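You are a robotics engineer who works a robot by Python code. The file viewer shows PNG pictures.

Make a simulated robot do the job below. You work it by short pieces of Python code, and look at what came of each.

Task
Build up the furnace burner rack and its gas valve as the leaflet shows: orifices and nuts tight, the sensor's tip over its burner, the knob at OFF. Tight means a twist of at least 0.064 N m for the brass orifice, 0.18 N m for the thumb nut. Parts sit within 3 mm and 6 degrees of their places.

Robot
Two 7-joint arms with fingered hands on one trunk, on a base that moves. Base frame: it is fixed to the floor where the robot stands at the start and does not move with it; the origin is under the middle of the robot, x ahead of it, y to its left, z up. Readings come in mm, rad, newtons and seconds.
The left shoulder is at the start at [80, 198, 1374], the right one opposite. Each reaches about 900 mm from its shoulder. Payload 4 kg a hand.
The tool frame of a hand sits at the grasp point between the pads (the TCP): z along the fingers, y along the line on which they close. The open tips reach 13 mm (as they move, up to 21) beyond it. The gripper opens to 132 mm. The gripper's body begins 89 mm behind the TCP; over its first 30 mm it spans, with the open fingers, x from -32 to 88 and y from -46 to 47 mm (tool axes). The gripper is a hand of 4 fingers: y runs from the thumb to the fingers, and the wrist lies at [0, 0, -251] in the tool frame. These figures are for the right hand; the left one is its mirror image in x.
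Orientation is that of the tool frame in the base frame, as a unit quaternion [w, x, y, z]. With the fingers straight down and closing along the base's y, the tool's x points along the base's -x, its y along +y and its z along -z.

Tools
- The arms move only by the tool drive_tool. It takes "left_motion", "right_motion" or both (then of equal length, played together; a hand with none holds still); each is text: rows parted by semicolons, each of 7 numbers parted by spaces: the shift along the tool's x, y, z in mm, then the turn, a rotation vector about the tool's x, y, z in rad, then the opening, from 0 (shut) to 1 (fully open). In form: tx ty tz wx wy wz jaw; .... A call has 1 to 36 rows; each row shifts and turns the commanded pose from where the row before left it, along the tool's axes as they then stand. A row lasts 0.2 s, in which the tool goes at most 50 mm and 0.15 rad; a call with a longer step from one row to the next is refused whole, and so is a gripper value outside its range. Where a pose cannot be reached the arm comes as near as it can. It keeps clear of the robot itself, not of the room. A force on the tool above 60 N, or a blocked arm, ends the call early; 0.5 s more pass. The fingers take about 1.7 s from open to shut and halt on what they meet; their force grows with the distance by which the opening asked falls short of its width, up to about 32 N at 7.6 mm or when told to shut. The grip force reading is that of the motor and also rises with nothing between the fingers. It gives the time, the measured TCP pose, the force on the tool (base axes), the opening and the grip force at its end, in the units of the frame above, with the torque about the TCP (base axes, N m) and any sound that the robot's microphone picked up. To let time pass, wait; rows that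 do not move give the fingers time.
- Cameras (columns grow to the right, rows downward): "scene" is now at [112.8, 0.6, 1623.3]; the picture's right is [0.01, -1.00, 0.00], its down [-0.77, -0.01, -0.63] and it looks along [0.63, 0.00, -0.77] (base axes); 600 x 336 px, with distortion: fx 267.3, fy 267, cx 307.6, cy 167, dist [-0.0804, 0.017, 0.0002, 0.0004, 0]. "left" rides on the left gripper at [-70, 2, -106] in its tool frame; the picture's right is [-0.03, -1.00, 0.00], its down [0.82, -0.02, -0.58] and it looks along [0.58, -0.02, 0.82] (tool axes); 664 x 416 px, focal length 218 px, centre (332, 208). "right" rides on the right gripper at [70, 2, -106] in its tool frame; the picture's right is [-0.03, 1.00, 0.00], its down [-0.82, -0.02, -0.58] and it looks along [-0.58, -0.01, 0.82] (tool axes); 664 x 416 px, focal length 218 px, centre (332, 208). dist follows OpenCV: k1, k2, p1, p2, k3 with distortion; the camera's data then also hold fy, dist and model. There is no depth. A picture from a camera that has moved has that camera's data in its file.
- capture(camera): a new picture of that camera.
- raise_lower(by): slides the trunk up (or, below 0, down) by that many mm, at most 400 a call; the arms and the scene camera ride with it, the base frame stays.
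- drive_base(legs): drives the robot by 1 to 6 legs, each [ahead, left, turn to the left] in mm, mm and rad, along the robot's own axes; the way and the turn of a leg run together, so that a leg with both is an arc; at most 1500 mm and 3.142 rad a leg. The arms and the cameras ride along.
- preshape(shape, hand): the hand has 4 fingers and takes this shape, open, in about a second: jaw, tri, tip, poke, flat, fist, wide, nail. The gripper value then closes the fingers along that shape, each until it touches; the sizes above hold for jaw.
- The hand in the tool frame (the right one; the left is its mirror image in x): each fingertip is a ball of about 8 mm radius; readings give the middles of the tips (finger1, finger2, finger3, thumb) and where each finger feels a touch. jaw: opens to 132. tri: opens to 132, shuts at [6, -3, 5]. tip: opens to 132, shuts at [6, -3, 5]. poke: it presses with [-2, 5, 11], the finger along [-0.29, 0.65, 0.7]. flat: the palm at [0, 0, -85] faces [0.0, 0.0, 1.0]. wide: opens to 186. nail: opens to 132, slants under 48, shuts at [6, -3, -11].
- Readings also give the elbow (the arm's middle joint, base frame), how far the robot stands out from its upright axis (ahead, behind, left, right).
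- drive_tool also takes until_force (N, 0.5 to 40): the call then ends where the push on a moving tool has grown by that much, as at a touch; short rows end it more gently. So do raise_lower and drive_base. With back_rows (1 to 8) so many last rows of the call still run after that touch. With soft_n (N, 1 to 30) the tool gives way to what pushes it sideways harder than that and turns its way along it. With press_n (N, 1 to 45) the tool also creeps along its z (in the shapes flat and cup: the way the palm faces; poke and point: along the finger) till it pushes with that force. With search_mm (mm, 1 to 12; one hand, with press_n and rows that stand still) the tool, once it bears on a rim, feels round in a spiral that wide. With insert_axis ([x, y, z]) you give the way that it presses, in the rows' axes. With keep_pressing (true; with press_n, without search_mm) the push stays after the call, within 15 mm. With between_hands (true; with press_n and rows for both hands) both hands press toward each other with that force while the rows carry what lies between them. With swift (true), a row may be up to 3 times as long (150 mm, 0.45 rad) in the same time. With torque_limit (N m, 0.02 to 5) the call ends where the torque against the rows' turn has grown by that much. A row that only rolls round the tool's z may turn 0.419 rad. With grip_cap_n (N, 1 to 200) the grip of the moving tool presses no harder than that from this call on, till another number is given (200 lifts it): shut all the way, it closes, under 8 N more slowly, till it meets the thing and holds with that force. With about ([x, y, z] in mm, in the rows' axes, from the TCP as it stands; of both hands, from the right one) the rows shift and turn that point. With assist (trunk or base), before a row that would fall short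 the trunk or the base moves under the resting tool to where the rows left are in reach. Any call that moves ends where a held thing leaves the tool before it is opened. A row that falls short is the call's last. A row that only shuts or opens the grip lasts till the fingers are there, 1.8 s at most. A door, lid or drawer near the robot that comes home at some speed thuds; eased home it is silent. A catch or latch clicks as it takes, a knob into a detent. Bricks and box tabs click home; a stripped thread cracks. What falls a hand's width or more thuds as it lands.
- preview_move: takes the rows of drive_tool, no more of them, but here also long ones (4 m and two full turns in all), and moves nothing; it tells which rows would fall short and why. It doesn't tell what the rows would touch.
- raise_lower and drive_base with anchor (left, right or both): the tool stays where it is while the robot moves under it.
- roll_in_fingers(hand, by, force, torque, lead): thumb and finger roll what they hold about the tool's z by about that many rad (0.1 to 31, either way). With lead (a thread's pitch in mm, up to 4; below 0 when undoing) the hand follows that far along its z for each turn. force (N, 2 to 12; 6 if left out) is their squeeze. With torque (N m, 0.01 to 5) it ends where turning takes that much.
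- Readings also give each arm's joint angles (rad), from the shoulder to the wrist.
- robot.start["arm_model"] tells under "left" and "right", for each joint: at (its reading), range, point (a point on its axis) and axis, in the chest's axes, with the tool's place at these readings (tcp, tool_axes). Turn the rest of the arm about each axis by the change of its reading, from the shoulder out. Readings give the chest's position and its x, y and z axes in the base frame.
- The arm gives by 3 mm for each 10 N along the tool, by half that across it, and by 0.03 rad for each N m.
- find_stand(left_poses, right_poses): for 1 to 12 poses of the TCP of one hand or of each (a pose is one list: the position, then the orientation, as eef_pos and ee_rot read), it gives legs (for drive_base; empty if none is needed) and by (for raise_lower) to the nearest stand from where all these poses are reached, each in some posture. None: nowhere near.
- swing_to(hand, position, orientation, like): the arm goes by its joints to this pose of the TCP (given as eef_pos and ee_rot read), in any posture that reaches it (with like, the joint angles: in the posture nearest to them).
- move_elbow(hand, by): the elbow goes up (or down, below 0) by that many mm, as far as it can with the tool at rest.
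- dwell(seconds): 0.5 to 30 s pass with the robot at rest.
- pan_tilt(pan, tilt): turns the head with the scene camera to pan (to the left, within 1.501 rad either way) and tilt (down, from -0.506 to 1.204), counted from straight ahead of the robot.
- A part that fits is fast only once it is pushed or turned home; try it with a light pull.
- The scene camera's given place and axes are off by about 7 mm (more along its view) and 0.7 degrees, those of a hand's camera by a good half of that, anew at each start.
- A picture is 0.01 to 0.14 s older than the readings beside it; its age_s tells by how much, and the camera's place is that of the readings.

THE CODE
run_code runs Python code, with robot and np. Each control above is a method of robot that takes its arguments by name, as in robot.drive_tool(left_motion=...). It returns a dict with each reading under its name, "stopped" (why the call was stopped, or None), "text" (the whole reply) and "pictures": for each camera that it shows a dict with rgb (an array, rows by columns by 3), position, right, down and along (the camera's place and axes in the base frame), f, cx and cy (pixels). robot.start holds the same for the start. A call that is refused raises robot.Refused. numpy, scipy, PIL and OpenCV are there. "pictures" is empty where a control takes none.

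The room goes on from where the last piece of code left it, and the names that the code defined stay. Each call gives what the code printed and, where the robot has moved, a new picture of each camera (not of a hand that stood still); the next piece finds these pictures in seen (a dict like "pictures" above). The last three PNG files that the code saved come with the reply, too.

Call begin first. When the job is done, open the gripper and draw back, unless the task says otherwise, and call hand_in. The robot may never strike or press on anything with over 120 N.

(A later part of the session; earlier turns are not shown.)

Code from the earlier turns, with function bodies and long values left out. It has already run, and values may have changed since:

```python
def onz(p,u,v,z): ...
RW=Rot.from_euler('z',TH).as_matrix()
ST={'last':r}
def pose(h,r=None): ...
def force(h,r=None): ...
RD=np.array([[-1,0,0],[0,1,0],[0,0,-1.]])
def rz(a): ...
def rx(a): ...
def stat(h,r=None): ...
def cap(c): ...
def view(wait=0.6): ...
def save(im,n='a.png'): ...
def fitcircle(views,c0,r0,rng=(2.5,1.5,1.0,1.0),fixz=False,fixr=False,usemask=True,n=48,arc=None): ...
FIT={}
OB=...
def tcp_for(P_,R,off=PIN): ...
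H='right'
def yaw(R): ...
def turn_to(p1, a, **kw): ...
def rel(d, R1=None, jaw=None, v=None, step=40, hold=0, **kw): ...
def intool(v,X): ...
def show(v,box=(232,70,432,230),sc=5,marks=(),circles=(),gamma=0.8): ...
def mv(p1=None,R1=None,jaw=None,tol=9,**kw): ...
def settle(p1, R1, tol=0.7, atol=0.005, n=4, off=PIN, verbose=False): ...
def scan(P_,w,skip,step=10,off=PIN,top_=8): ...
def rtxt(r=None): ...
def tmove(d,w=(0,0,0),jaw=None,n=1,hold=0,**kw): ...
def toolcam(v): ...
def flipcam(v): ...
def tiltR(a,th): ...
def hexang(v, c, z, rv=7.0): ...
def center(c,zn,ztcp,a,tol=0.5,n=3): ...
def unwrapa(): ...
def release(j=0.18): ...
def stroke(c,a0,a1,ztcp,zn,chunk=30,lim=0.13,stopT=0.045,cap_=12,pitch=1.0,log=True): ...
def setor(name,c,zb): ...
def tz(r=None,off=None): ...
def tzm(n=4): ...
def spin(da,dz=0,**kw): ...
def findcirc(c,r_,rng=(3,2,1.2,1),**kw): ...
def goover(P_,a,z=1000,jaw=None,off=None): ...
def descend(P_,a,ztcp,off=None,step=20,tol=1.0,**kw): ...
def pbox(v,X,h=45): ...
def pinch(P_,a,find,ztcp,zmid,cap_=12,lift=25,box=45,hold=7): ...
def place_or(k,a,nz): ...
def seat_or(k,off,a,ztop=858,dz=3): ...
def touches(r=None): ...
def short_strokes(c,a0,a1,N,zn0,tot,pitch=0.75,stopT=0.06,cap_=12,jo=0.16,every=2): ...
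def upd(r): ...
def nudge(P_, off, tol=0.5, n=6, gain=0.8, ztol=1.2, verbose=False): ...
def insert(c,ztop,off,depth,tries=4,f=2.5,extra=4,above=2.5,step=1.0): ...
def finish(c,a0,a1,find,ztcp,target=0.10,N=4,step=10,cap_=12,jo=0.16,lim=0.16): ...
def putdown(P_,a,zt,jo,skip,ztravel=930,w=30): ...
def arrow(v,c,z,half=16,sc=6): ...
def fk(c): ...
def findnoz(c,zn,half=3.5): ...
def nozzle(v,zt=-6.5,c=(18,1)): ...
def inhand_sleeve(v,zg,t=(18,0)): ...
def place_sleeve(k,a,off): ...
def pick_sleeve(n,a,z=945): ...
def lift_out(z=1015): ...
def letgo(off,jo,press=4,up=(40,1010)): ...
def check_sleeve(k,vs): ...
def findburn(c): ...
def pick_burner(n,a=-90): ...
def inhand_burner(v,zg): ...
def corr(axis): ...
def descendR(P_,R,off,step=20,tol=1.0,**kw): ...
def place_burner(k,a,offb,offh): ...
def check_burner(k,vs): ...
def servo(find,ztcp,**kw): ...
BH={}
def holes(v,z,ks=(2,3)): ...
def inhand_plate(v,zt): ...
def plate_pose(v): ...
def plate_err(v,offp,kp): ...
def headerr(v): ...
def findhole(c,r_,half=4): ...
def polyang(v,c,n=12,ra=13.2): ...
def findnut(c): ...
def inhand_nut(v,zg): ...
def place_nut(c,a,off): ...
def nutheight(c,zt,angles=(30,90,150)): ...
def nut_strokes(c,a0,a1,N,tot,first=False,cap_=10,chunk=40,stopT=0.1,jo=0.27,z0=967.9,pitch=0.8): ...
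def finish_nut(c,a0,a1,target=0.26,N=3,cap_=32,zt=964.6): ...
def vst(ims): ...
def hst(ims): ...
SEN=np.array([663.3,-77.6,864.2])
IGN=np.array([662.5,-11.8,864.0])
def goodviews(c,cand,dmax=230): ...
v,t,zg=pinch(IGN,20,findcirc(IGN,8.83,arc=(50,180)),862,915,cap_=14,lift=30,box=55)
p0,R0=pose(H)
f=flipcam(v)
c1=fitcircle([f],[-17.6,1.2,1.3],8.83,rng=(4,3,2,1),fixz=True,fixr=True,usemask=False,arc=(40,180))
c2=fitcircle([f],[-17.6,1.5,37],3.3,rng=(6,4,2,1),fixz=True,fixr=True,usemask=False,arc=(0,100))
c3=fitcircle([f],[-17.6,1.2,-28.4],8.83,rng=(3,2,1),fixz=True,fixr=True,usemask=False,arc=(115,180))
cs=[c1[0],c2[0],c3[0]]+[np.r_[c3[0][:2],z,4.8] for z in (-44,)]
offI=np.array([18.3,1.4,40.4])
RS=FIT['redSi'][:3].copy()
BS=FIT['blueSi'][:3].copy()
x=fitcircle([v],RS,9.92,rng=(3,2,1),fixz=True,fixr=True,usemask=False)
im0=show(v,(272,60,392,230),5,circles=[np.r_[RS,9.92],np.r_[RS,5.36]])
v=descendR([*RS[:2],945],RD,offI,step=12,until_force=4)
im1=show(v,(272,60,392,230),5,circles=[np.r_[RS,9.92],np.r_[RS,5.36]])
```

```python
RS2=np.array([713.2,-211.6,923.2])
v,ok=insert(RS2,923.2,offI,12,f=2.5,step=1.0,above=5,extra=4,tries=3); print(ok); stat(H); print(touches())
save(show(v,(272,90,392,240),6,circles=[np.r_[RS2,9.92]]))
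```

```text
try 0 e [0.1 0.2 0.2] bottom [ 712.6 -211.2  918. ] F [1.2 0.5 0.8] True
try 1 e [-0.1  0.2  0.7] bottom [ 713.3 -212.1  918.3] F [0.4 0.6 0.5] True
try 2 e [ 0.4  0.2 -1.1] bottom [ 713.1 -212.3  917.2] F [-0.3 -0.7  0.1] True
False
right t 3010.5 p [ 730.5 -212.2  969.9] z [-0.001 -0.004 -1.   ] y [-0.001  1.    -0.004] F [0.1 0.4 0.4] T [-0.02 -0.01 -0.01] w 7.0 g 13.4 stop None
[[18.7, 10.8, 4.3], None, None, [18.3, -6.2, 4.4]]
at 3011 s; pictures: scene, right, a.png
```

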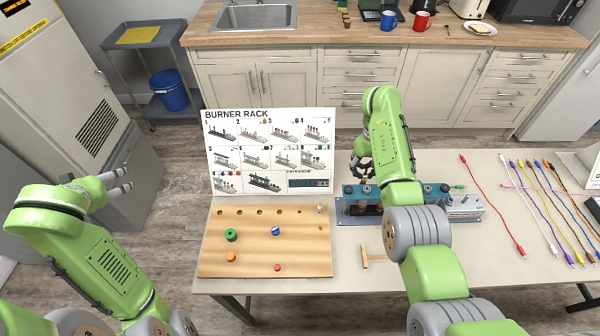

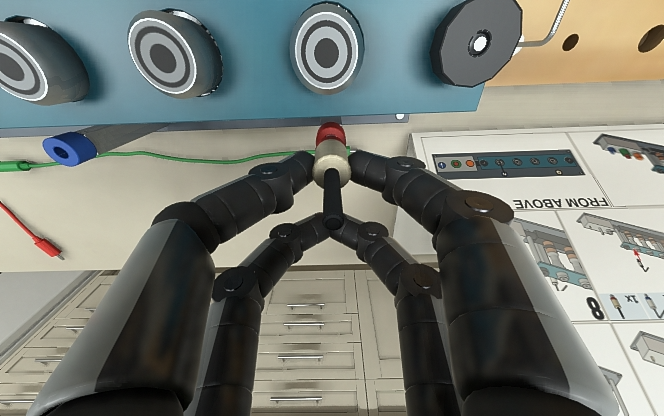

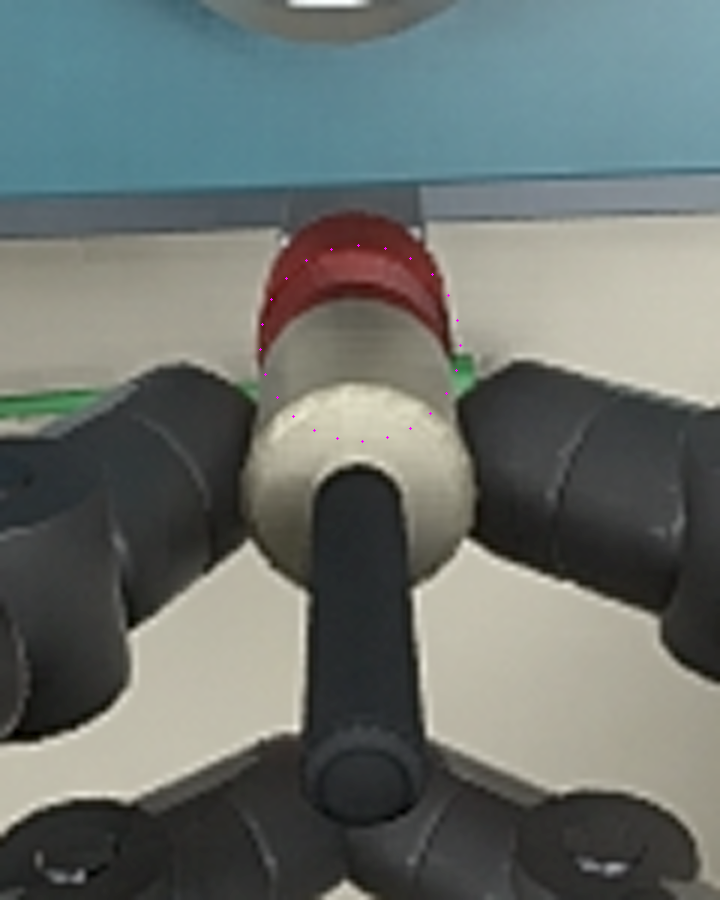

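```python
def pushlog(off,n=8,step=1.0,fmax=12):
    for i in range(n):
        r=tmove([0,0,step],hold=3); p,R=pose(H); F=RW.T@np.array(r['right_mean force']) if 'right_mean force' in r else force(H)
        print(i,(p+R@off).round(1),F.round(1),r['right_gripper_force'],touches())
        if F[2]>fmax or np.hypot(*F[:2])>6: break
    return view()
v,e=nudge([*RS2[:2],924],offI)
v=pushlog(offI,n=11,fmax=8)
save(show(v,(272,90,392,240),6,circles=[np.r_[RS2,9.92]]))
```

```text
0 [ 713.  -211.1  922.7] [-0.1 -0.3 -0.2] 14.3 [[19.7, 10.4, 4.7], None, None, [18.4, -7.1, 5.0]]
1 [ 712.6 -211.9  923.7] [ 0.1  0.2 -0.3] 13.8 [[19.5, 11.0, 4.9], None, None, [17.8, -7.2, 5.0]]
2 [ 714.  -211.1  922. ] [ 0.1  0.1 -0.3] 14.2 [[19.5, 11.6, 4.8], None, None, [18.1, -6.7, 5.0]]
3 [ 714.8 -212.2  920.6] [-0.3  0.5 -0. ] 13.9 [[19.7, 11.5, 4.9], None, None, [17.9, -7.4, 5.3]]
4 [ 715.  -212.2  920.1] [-0.1  0.7  0.3] 13.9 [[19.1, 10.3, 5.3], None, None, [17.0, -6.6, 5.1]]
5 [ 714.8 -210.7  919.1] [0.1 1.1 1.8] 13.7 [[19.1, 10.8, 5.2], None, None, [19.0, -7.8, 4.9]]
6 [ 713.9 -212.4  917.9] [-0.4  1.   2.5] 14.8 [[18.7, 10.8, 5.0], None, None, [18.4, -7.2, 4.9]]
7 [ 714.  -212.3  917.4] [-0.2  0.9  2.9] 14.1 [[19.6, 11.3, 5.7], None, None, [18.3, -7.0, 4.8]]
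8 [ 715.2 -211.4  915.8] [-0.2  0.2  2.6] 14.1 [[18.8, 11.0, 4.9], None, None, [17.2, -7.3, 4.5]]
9 [ 715.3 -211.3  915.5] [-0.7  0.4  3.2] 13.7 [[19.2, 10.7, 5.2], None, None, [18.0, -7.2, 4.6]]
10 [ 713.2 -212.   915.6] [-0.   0.3  5.3] 13.9 [[18.1, 10.2, 4.2], None, None, [18.2, -6.3, 4.3]]
at 3026 s; pictures: scene, right, a.png
```

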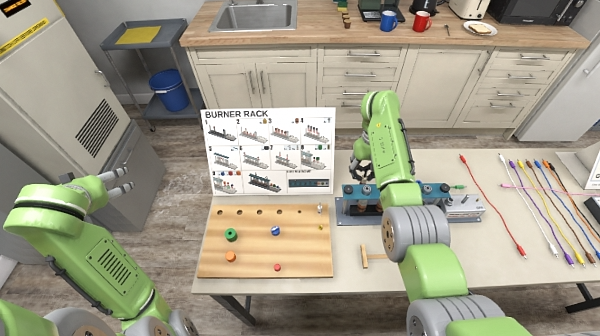

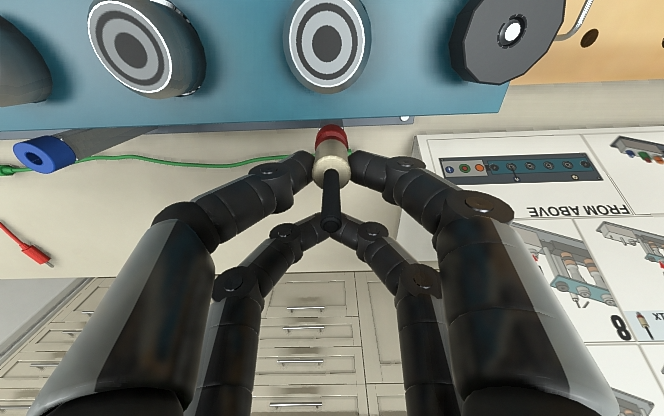

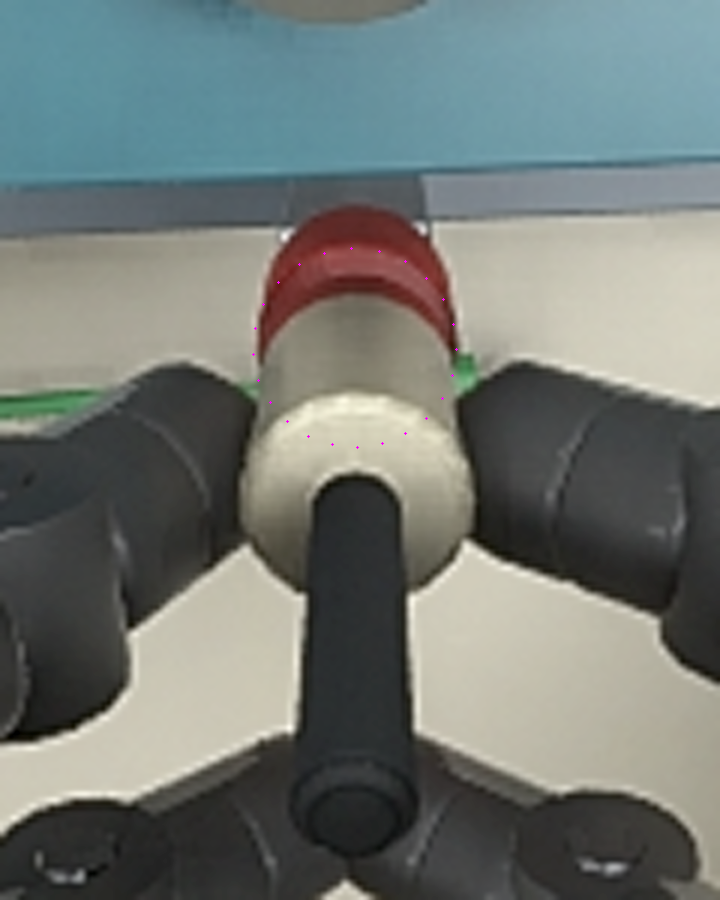

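```python
def rodtop(v,c=(-17,2.5,38)):
    f=flipcam(v); x=fitcircle([f],c,3.3,rng=(6,4,2,1),fixz=True,fixr=True,usemask=False,arc=(0,100))[0]; return np.array([-x[0],x[1]])
ims=[]
for i in range(7):
    r=tmove([0,0,-1.2],hold=3); F=RW.T@np.array(r['right_mean force']); v=view(0.5)
    print(i,(v['tp']+v['tR']@offI).round(1),F.round(1),rodtop(v,(-16.2,2.3,37)).round(1)); ims.append(show(v,(305,110,360,240),5))
save(hst(ims))
```

```text
0 [ 713.4 -211.8  915.4] [0.1 0.5 2.8] [15.4  2.1]
1 [ 714.4 -212.8  916. ] [-0.2  0.9 -0.1] [15.7  2.1]
2 [ 714.8 -212.9  916.3] [-0.8  1.3 -2.8] [15.6  2.2]
3 [ 715.5 -213.1  917.7] [-0.5  1.7 -2.8] [15.4  2.1]
4 [ 715.4 -212.9  919.8] [-0.6  1.2 -0.3] [15.1  1.9]
5 [ 715.5 -212.9  919.9] [-0.5  1.  -0.4] [15.1  2. ]
6 [ 715.5 -212.2  922.3] [-0.2  0.1 -0.2] [15.2  2. ]
at 3037 s; pictures: scene, right, a.png
```

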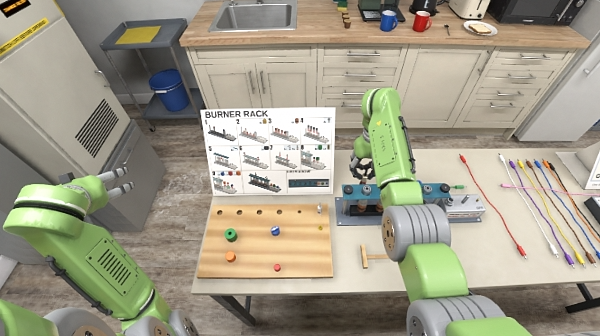

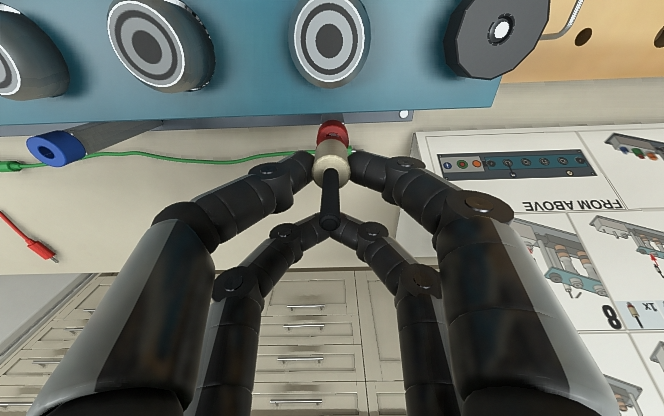

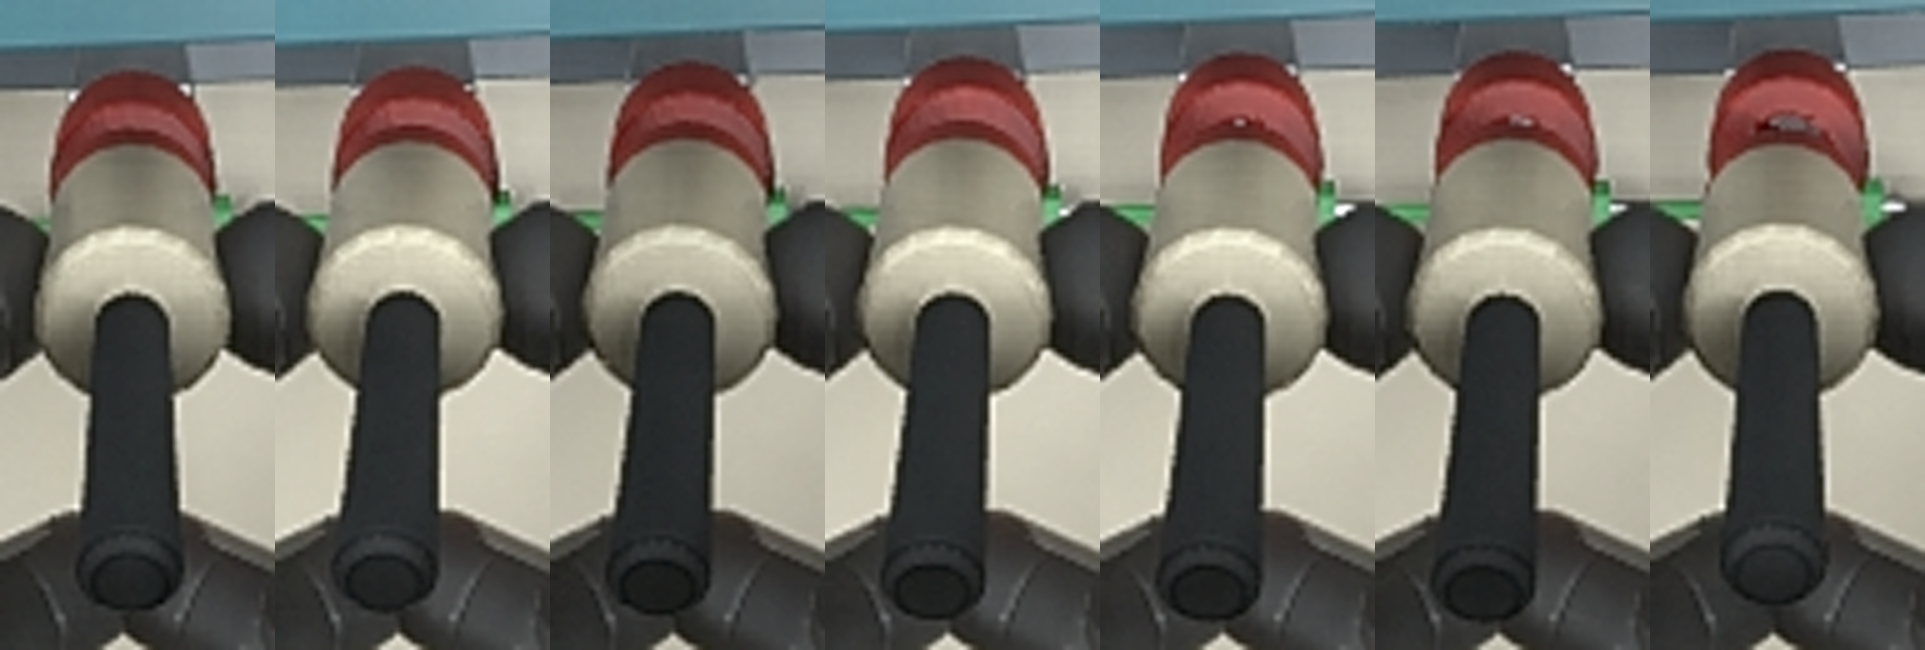

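```python
v,e=nudge([712.9,-211.3,921],offI,tol=0.6); print(e,rodtop(v,(-17,2.3,37)))
def pushc(c,off,n=10,step=1.0,fmax=9,ims=None,box=(305,110,360,240),g=0.4):
    for i in range(n):
        p,R=pose(H); e=np.r_[np.array(c[:2])-(p+R@off)[:2],0]*g
        r=tmove(R.T@e+[0,0,step],hold=3); p,R=pose(H); F=RW.T@np.array(r['right_mean force'])
        print(i,(p+R@off).round(1),F.round(1))
        if ims is not None: ims.append(show(cap('right'),box,4))
        if F[2]>fmax or np.hypot(*F[:2])>6: break
    return view()
ims=[]; v=pushc([712.9,-211.3],offI,n=14,fmax=10,ims=ims); print(rodtop(v,(-17,2.3,37)))
save(hst(ims[-8:]))
```

```text
[0.007 0.099 0.697] [17.118  2.734]
0 [ 713.  -212.8  919.7] [0.7 0.3 0.9]
1 [ 712.1 -210.6  918.9] [ 0.7 -0.3  1.6]
2 [ 711.7 -210.9  918.2] [ 0.7 -0.1  2.5]
3 [ 711.9 -211.3  916.6] [0.5 0.4 3.2]
4 [ 711.7 -212.2  915.9] [0.5 0.4 2.9]
5 [ 711.8 -211.7  915.5] [ 0.3 -0.5  3.9]
6 [ 712.9 -212.1  915.4] [ 0.3 -0.9  4.7]
7 [ 712.9 -211.7  915.3] [-0.  -0.7  4.6]
8 [ 713.1 -212.7  913.9] [ 0.2 -0.6  6. ]
9 [ 713.5 -212.2  913.3] [ 0.1 -1.2  6.9]
10 [ 714.1 -211.   913.4] [ 0.4 -1.6  8.9]
11 [ 713.7 -210.8  913.1] [ 0.6 -1.8  9.5]
12 [ 712.8 -210.6  912. ] [ 0.5 -0.9 10.3]
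[18.844  3.857]
at 3051 s; pictures: scene, right, a.png
```

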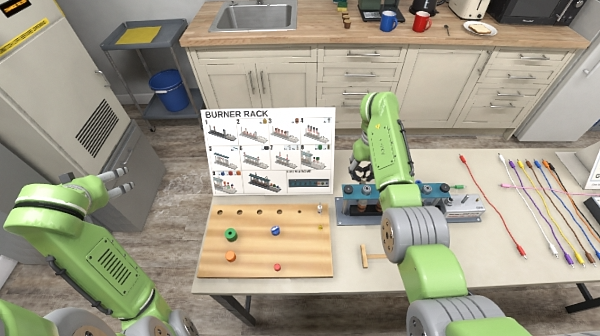

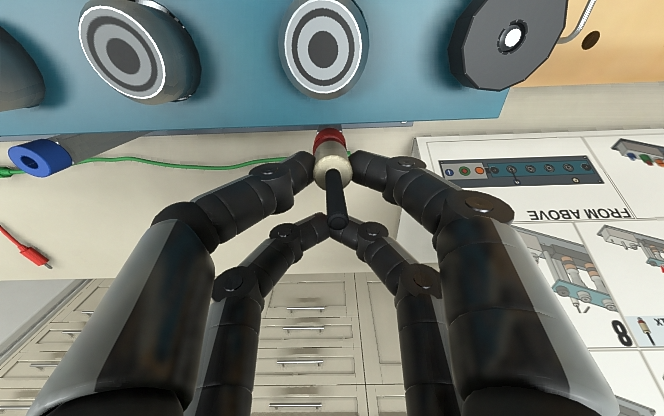

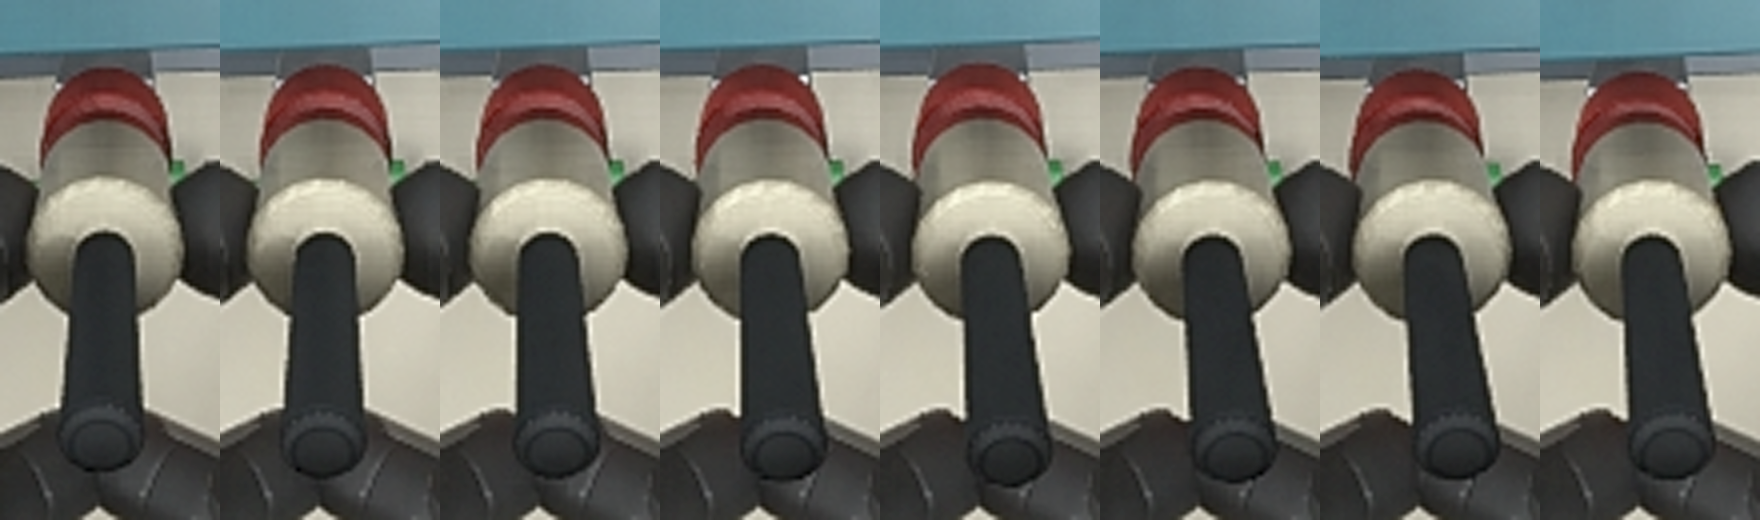

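```python
tmove([0,0,0],jaw=0,hold=3,grip_cap_n=26)
ims=[]; v=pushc([713.0,-211.7],offI,n=8,fmax=16,ims=ims); print(rodtop(v,(-18,3,37)))
save(hst(ims[-8:]))
```

```text
0 [ 712.5 -210.7  909.9] [ 0.3 -1.6  7.6]
  >> 3055.0 {'heard': 'snap'}
1 [ 714.3 -210.6  908.4] [-0.3 -1.9  7.7]
2 [ 714.2 -210.8  907.9] [ 0.  -1.4  8.6]
3 [ 713.  -211.7  908.9] [ 2.1 -0.8 10.4]
4 [ 713.  -211.8  908.7] [ 2.4 -0.7 12.1]
5 [ 713.  -211.8  908.7] [ 2.5 -0.2 12. ]
6 [ 713.  -211.8  908.5] [ 2.6 -0.4 13.7]
7 [ 713.4 -211.6  907.6] [ 2.3 -1.3 15.6]
[16.46   1.924]
at 3063 s; pictures: scene, right, a.png
```

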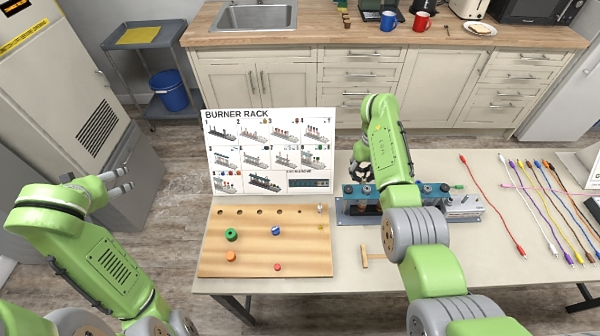

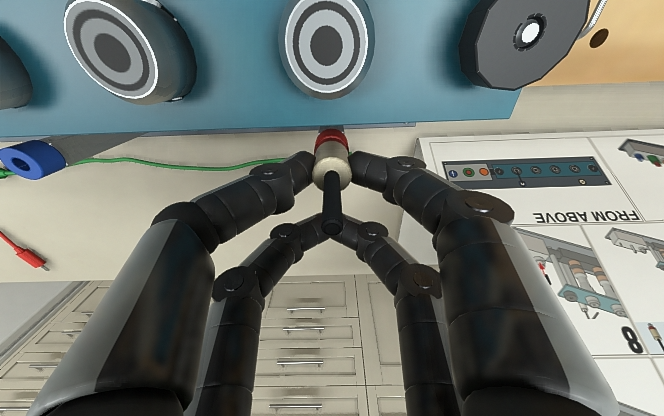

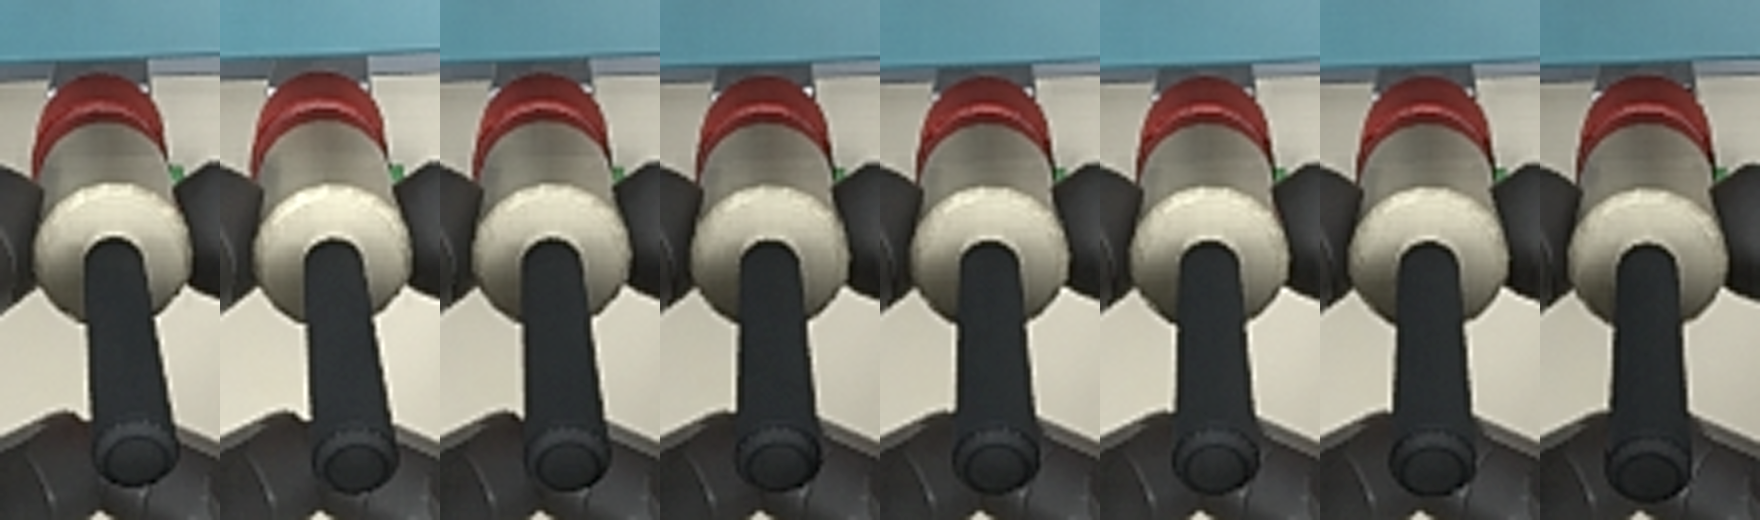

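```python
def unload(n=10,f0=1.5):
    for i in range(n):
        F=RW.T@np.array(ST['last']['right_mean force']) if 'right_mean force' in ST['last'] else force(H)
        if F[2]<f0: break
        p,R=pose(H); tmove(R.T@np.array([F[0]*0.12,F[1]*0.12,np.clip(F[2]*0.25,0.8,2.5)]),hold=3)
    print('unloaded',F.round(1),pose(H)[0].round(1))
unload()
tmove([0,0,0],jaw=0.23,hold=3); v1=view(); print(touches(),ST['last']['right_mean force'])
tmove([0,0,-50],n=6); v2=view(); p0,R0=pose(H); mv([p0[0],p0[1],1030],R0); v3=view()
save(hst([show(v,pbox(v,[713,-211.6,955],60),4,marks=[[713,-211.6,923.2+65.7]],circles=[[713,-211.6,923.2+28,8.8]]) for v in (v1,v2,v3)]))
IV=[v1,v2,v3]
```

```text
unloaded [ 0.1 -0.1  0.2] [ 732.1 -213.4  949. ]
None [-0.05, 0.1, -0.02]
at 3077 s; pictures: scene, right, a.png
```

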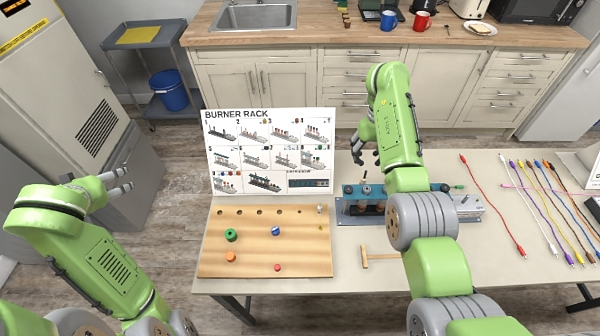

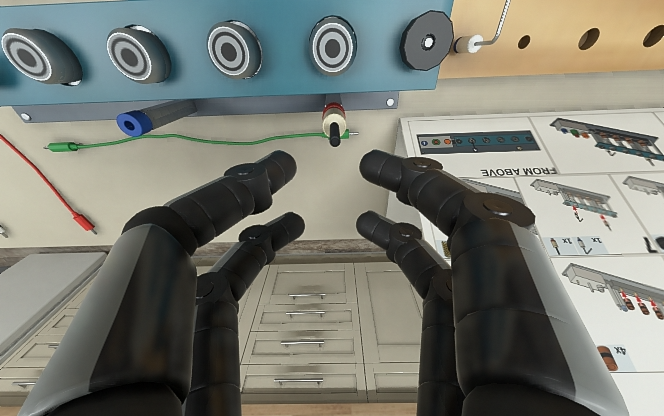

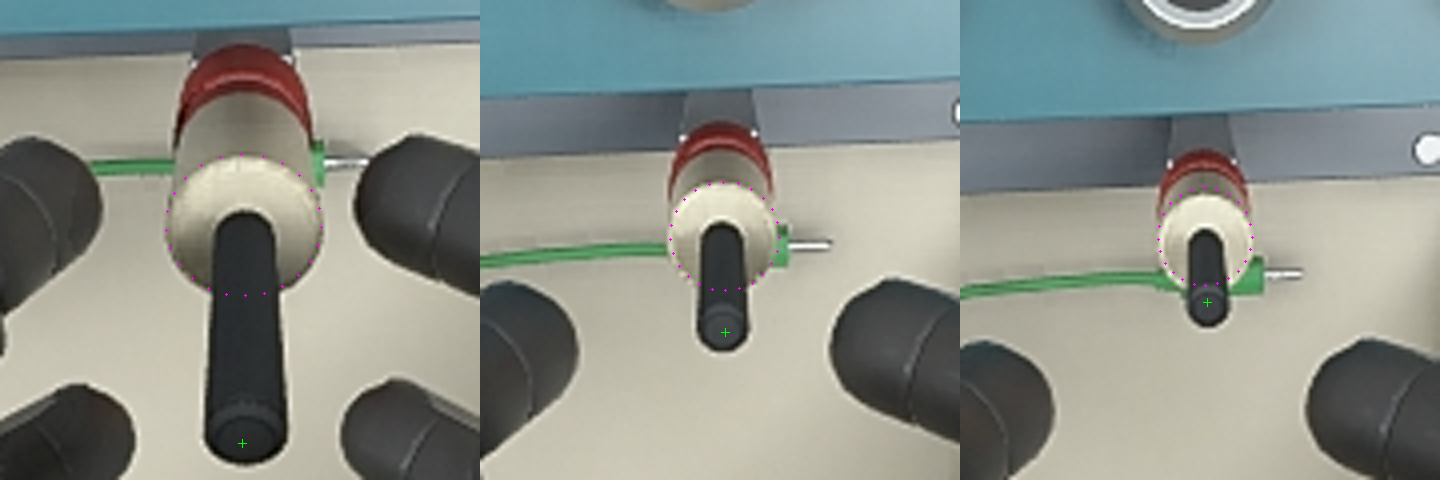

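```python
OB.pop('ign'); OB['ign']=(713,-211.6,9,953); OB['ignt']=(713,-211.6,3.3,991)
turn_to(tcp_for([SEN[0],SEN[1]+10,1025],rz(10)@RD),10,jaw=0.185,hold=3)
goover(SEN,10,z=1000); print(ST['last']['right_grip_width'])
v=descend(SEN,10,940,step=10,until_force=4)
v=descend(SEN,10,905,step=8,until_force=4); stat(H)
x=findcirc(SEN,6.87,arc=(30,160))(v); print(x)
save(hst([show(v,pbox(v,SEN,70),5,circles=[np.r_[x,6.87]]),v['rgb']]))
```

```text
23.4
right t 3089.7 p [680.1 -74.4 905.8] z [ 0.003  0.001 -1.   ] y [-0.17   0.985  0.   ] F [-0.3  0.5 -0.3] T [ 0.01  0.   -0.05] w 23.4 g 0.1 stop None
[662.353 -77.633 864.2  ]
at 3090 s; pictures: scene, right, a.png
```

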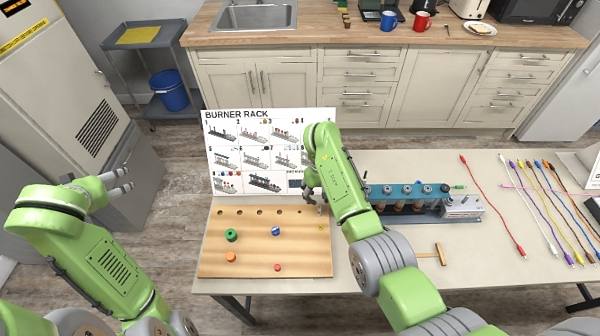

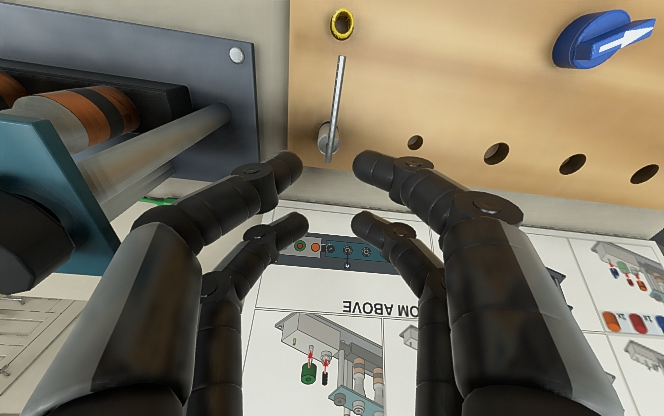

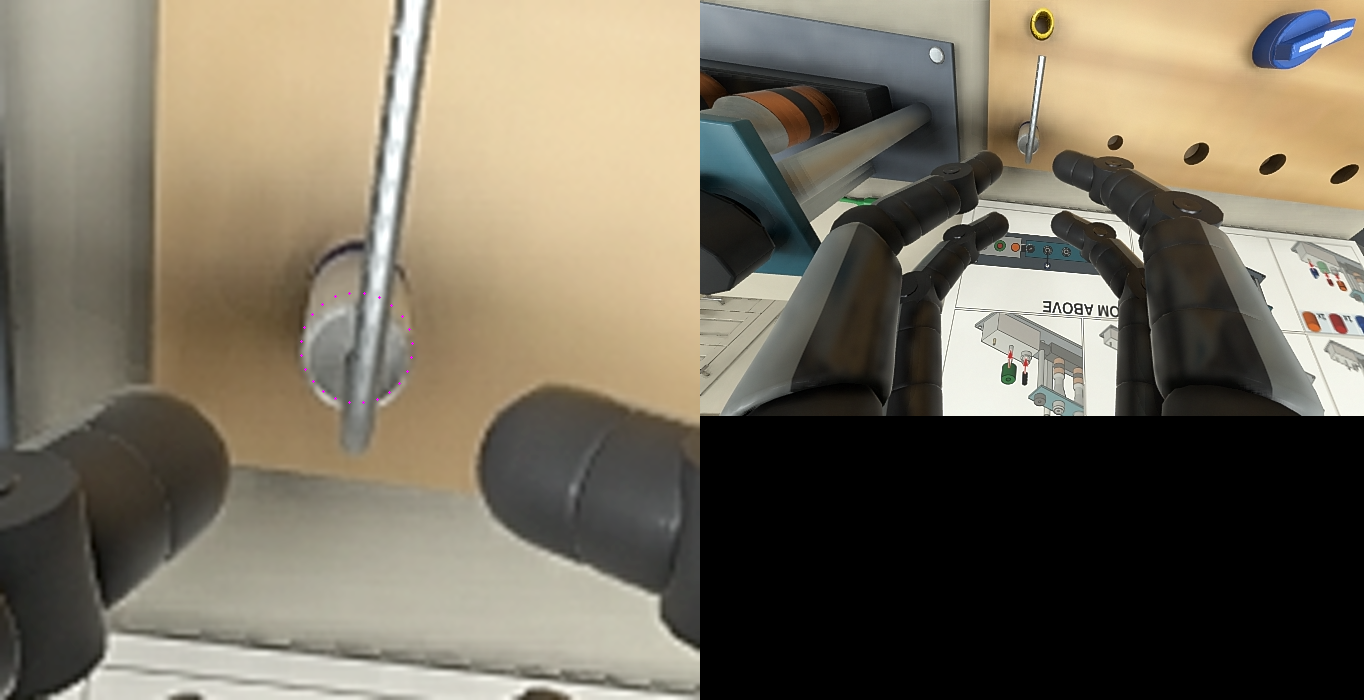

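```python
o_=np.array([18.2,1.2,0])
r=tmove([0,0,42],n=8,until_force=3); print(r['stopped'])
v,e=nudge([663.4,-77.5,862],o_,tol=0.5); print(e,touches(),force(H).round(1))
im0=show(v,(285,100,375,225),6,circles=[np.r_[SEN,6.87],np.r_[SEN[:2],834.3,7]])
save(im0); vS0=v
```

```text
None
[ 0.616 -0.747  0.103] None [-0.1 -0.   0.2]
at 3098 s; pictures: scene, right, a.png
```

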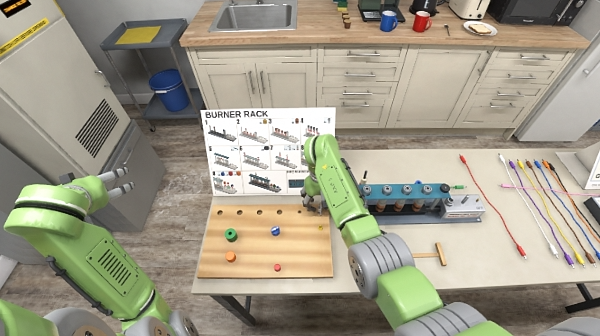

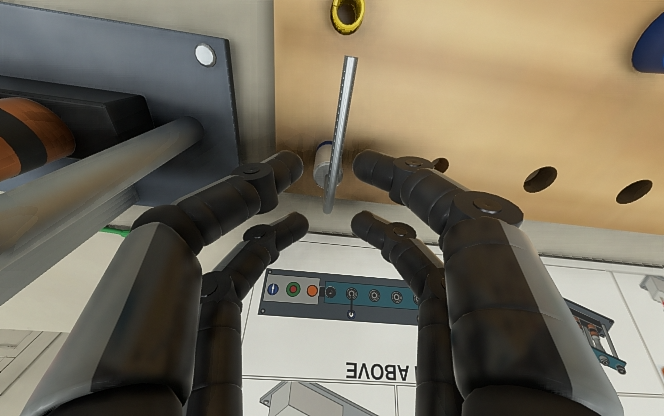

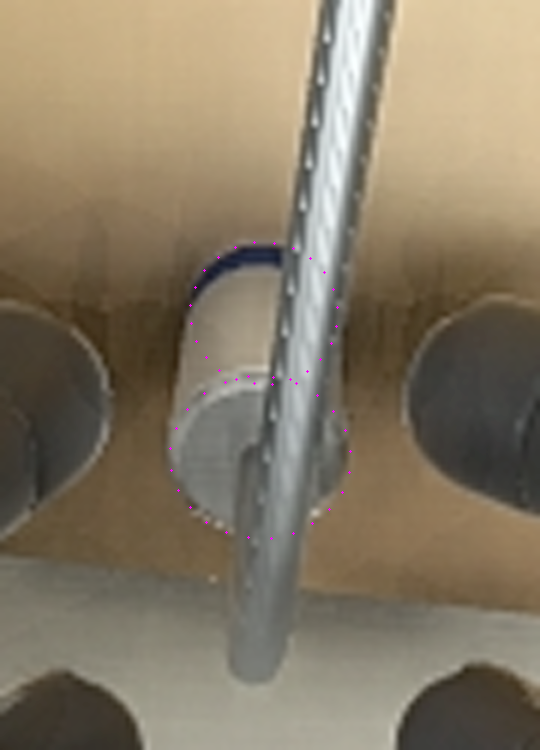

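```python
print(intool(vS0,SEN).round(2))
tmove([0,0,0],jaw=0,hold=7,grip_cap_n=18); vS1=view(); print(touches(),ST['last']['right_gripper_force'],force(H).round(1)); zgS=vS1['tp'][2]
tmove([0,0,-24],n=6); v=view(); print(force(H).round(1))
p0,R0=pose(H); mv([p0[0],p0[1]+8,930],R0,step=12); p0,R0=pose(H); mv([p0[0],p0[1]+5,1025],R0,step=20); vS2=view(); print(touches())
save(hst([show(v,(295,40,375,225),6) for v in (vS0,vS1,vS2)]))
```

```text
[17.83  0.28 -2.3 ]
[[17.8, 5.8, 5.7], None, None, [19.5, -6.6, 3.8]] 18.4 [ 0.9  0.2 -0.3]
[-0.6 -0.3  0.2]
[[18.4, 5.4, 5.4], None, None, [19.1, -6.4, 4.2]]
at 3106 s; pictures: scene, right, a.png
```

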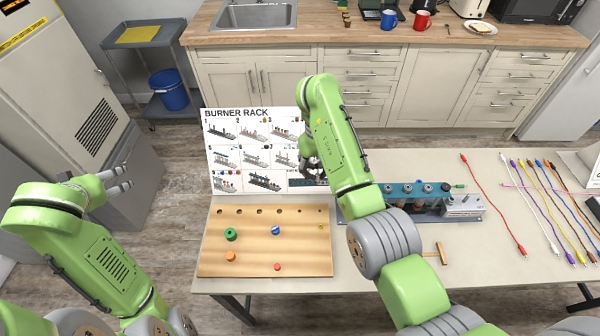

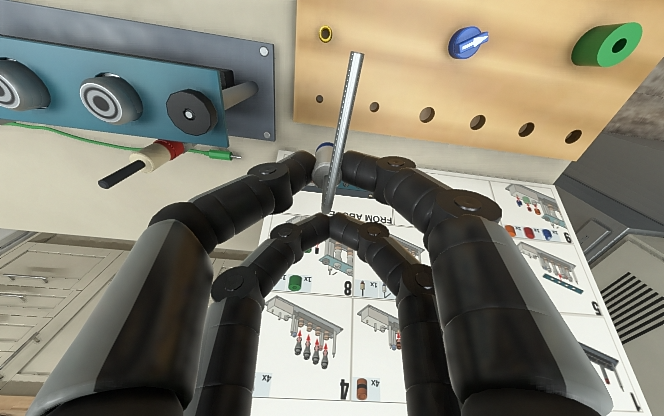

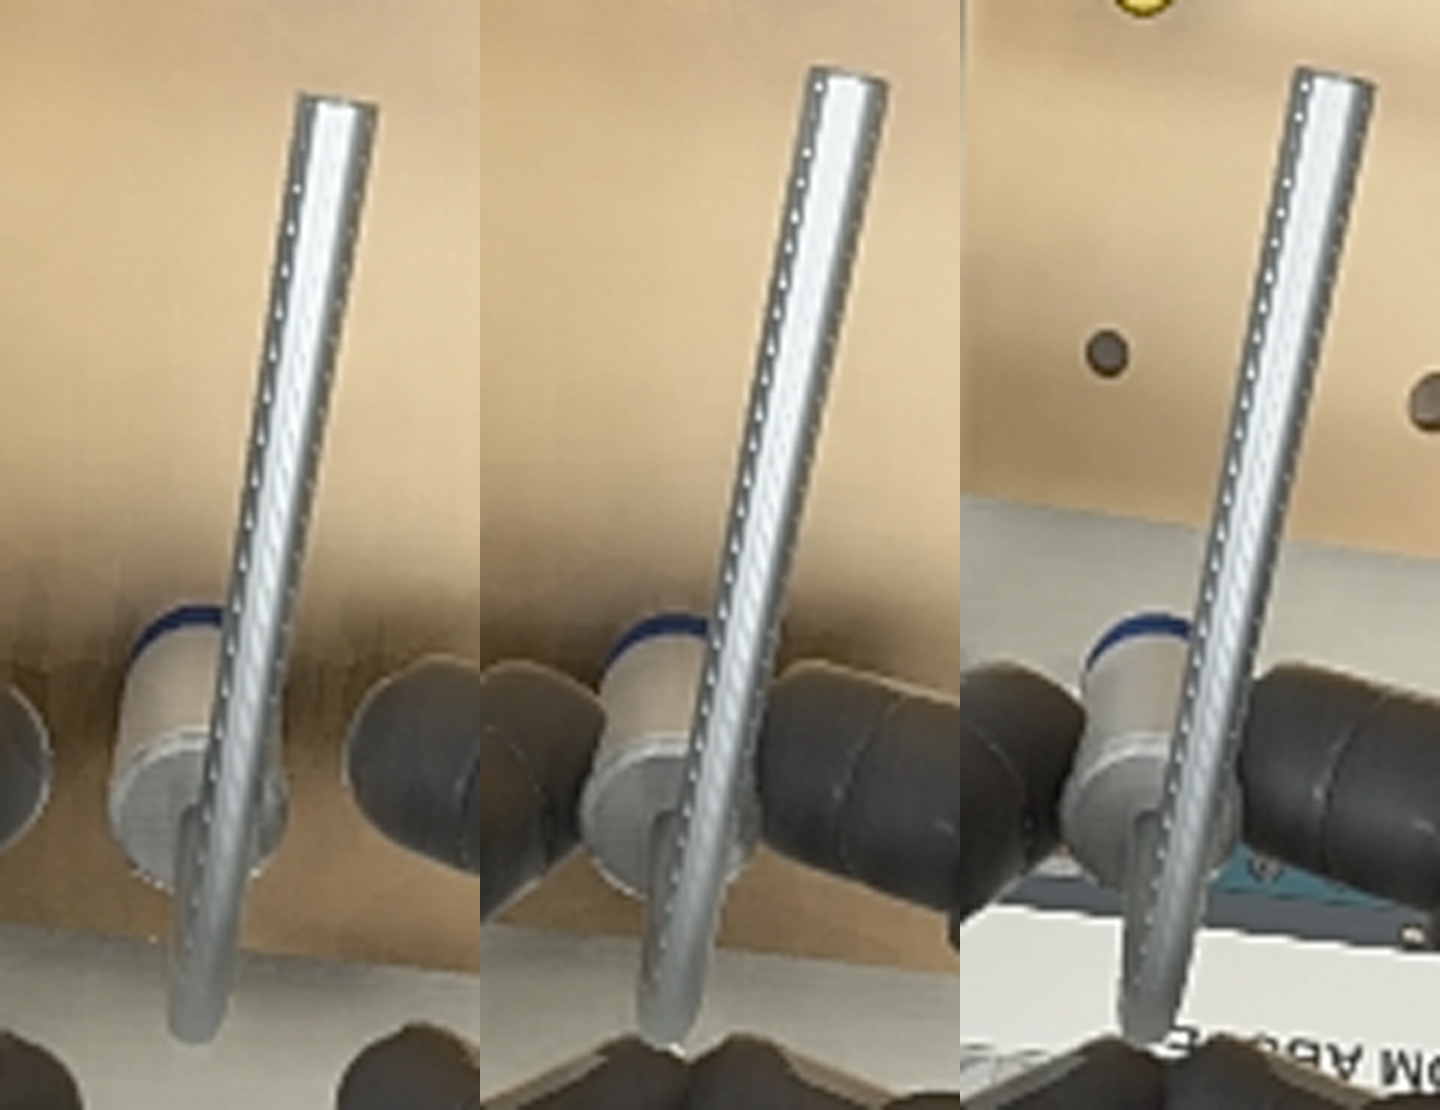

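```python
def px(x,y,box=(295,40),sc=6): return (x/sc+box[0]-0.5,y/sc+box[1]-0.5)
for z in (888,890,892):
    print(z,onz(vS0,*px(339,100),z).round(1),onz(vS0,*px(196,1015),z).round(1))
f=flipcam(vS2); f0=flipcam(vS0)
for z in (28,):
    for ff,tp_,bd in ((f0,px(339,100),px(196,1015)),(f,px(376,77),px(186,1015))):
        A=onz(ff,*tp_,z);B=onz(ff,*bd,z); d=A-B; print(A.round(1),B.round(1),np.degrees(np.arctan2(d[1],-d[0])).round(1),np.linalg.norm(d).round(1))
for ff in (f0,f):
    print(fitcircle([ff],[-17.8,0,834.3-zgS],7.1,rng=(3,2,1),fixz=True,fixr=True,usemask=False,arc=(120,180),n=96), fitcircle([ff],[-17.8,0,863-zgS],6.9,rng=(3,2,1),fixz=True,fixr=True,usemask=False,n=96))
print(BS,BH[4],zgS)
```

```text
888 [617.5 -77.9 888. ] [664.5 -77.4 888. ]
890 [617.5 -78.  890. ] [663.1 -77.6 890. ]
892 [617.6 -78.2 892. ] [661.6 -77.8 892. ]
[-62.9   7.6  28. ] [-17.9   0.3  28. ] 9.2 45.6
[-63.6   9.1  28. ] [-17.9  -0.3  28. ] 11.6 46.7
(array([-17.461,   1.47 , -27.634,   7.1  ]), 0.34, 1) (array([-17.652,   0.036,   1.066,   6.901]), 0.43, 1)
(array([-16.711,  -0.593, -27.634,   7.1  ]), 0.32, 1) (array([-17.467,  -0.459,   1.066,   6.902]), 0.33, 1)
[ 715.859 -391.727  922.937] [ 667.23  -392.87   964.749] 861.9336443241816
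at 3106 s; pictures: none, as the robot has not moved
```

```python
offS=np.array([16.8,-0.3,39.6]); axS=offS-np.array([17.7,-0.3,-1])
aS=12.6; RSn=rz(aS)@RD@corr(axS)
p0,R0=pose(H); mv([p0[0],p0[1],1045],R0)
goover(BS,aS,z=1045,off=offS)
v=descendR([*BS[:2],975],RSn,offS); x=fitcircle([v],BS,9.95,rng=(3,2,1),fixz=True,fixr=True,usemask=False); print(x)
im0=show(v,(272,40,392,230),5,circles=[np.r_[BS,9.95],np.r_[BS,4]])
v=descendR([*BS[:2],945],RSn,offS,step=12,until_force=4); stat(H); x=fitcircle([v],BS,9.95,rng=(3,2,1),fixz=True,fixr=True,usemask=False,arc=(90,180)); print(x)
im1=show(v,(272,40,392,230),5,circles=[np.r_[BS,9.95],np.r_[BS,4]])
save(hst([im0,im1]))
```

```text
(array([ 716.532, -391.704,  922.937,    9.95 ]), 0.28, 1)
right t 3116.9 p [ 732.8 -388.7  982.8] z [-0.02  -0.008 -1.   ] y [-0.22   0.976 -0.004] F [-0.5 -0.4  0.1] T [-0.01 -0.    0.02] w 7.0 g 17.9 stop None
(array([ 716.995, -392.091,  922.937,    9.95 ]), 0.27, 1)
at 3117 s; pictures: scene, right, a.png
```

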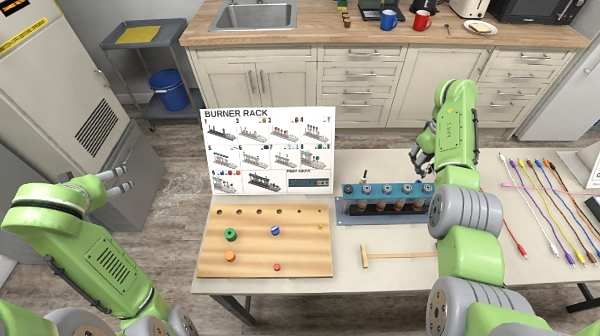

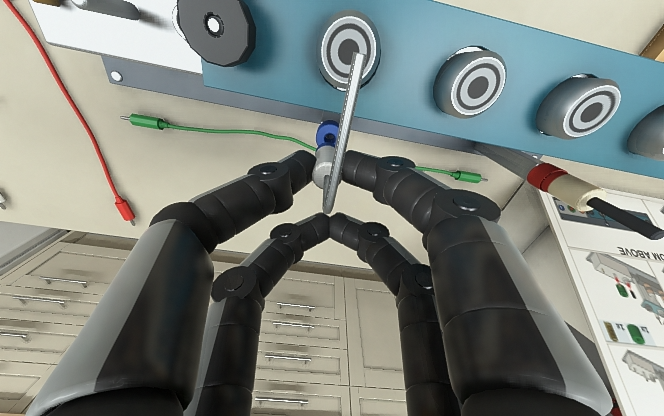

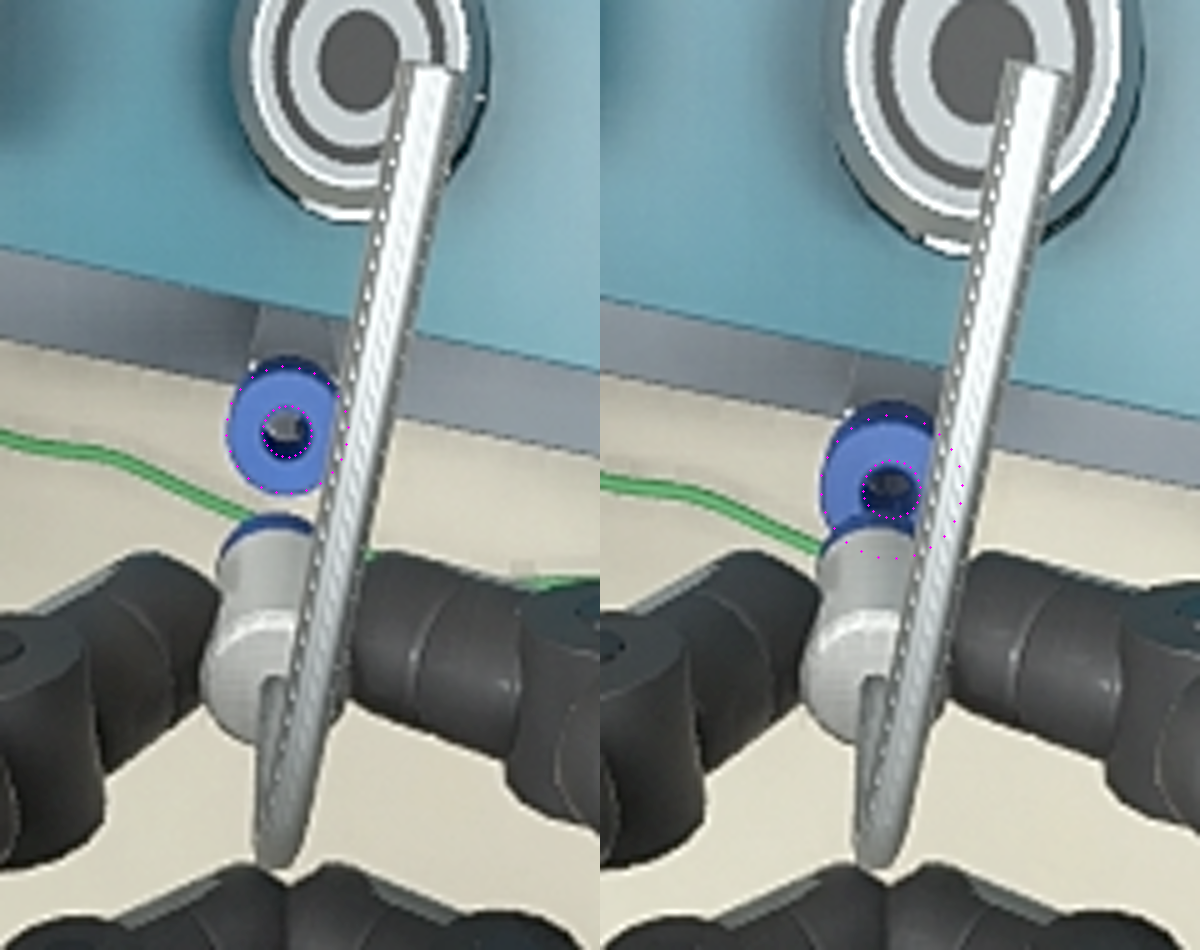

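```python
cS=[716.4,-391.8]
v,e=nudge([*cS,927],offS,tol=0.5); print(e); ims=[show(v,(300,115,360,225),5,circles=[[*cS,923,9.95]])]
v=pushc(cS,offS,n=12,fmax=4.5,ims=ims,box=(300,115,360,225))
save(hst([ims[0]]+ims[-6:]))
```

```text
[-0.6   -1.544 -0.09 ]
0 [ 718.  -392.8  926.2] [-0.1 -0.1 -0.3]
1 [ 716.4 -390.2  925.6] [ 0.1 -0.4 -0.1]
2 [ 716.8 -392.6  923.9] [ 0.1  0.  -0.4]
3 [ 716.5 -391.6  923.3] [ 0.2 -0.1 -0.4]
4 [ 717.3 -392.6  922.4] [ 0.1  0.  -0.4]
5 [ 715.7 -392.3  921. ] [-0.2 -0.1  0. ]
6 [ 715.9 -391.   918.7] [0.3 0.4 0.6]
7 [ 716.4 -392.7  920.1] [-0.1  0.8  0.9]
8 [ 716.6 -392.5  919.8] [0.6 0.6 1.4]
9 [ 715.8 -390.9  918.7] [0.1 0.1 2.8]
10 [ 715.7 -391.2  917.3] [0.5 0.8 3.2]
11 [ 715.8 -391.1  917.2] [-0.2  0.9  3.5]
at 3138 s; pictures: scene, right, a.png
```

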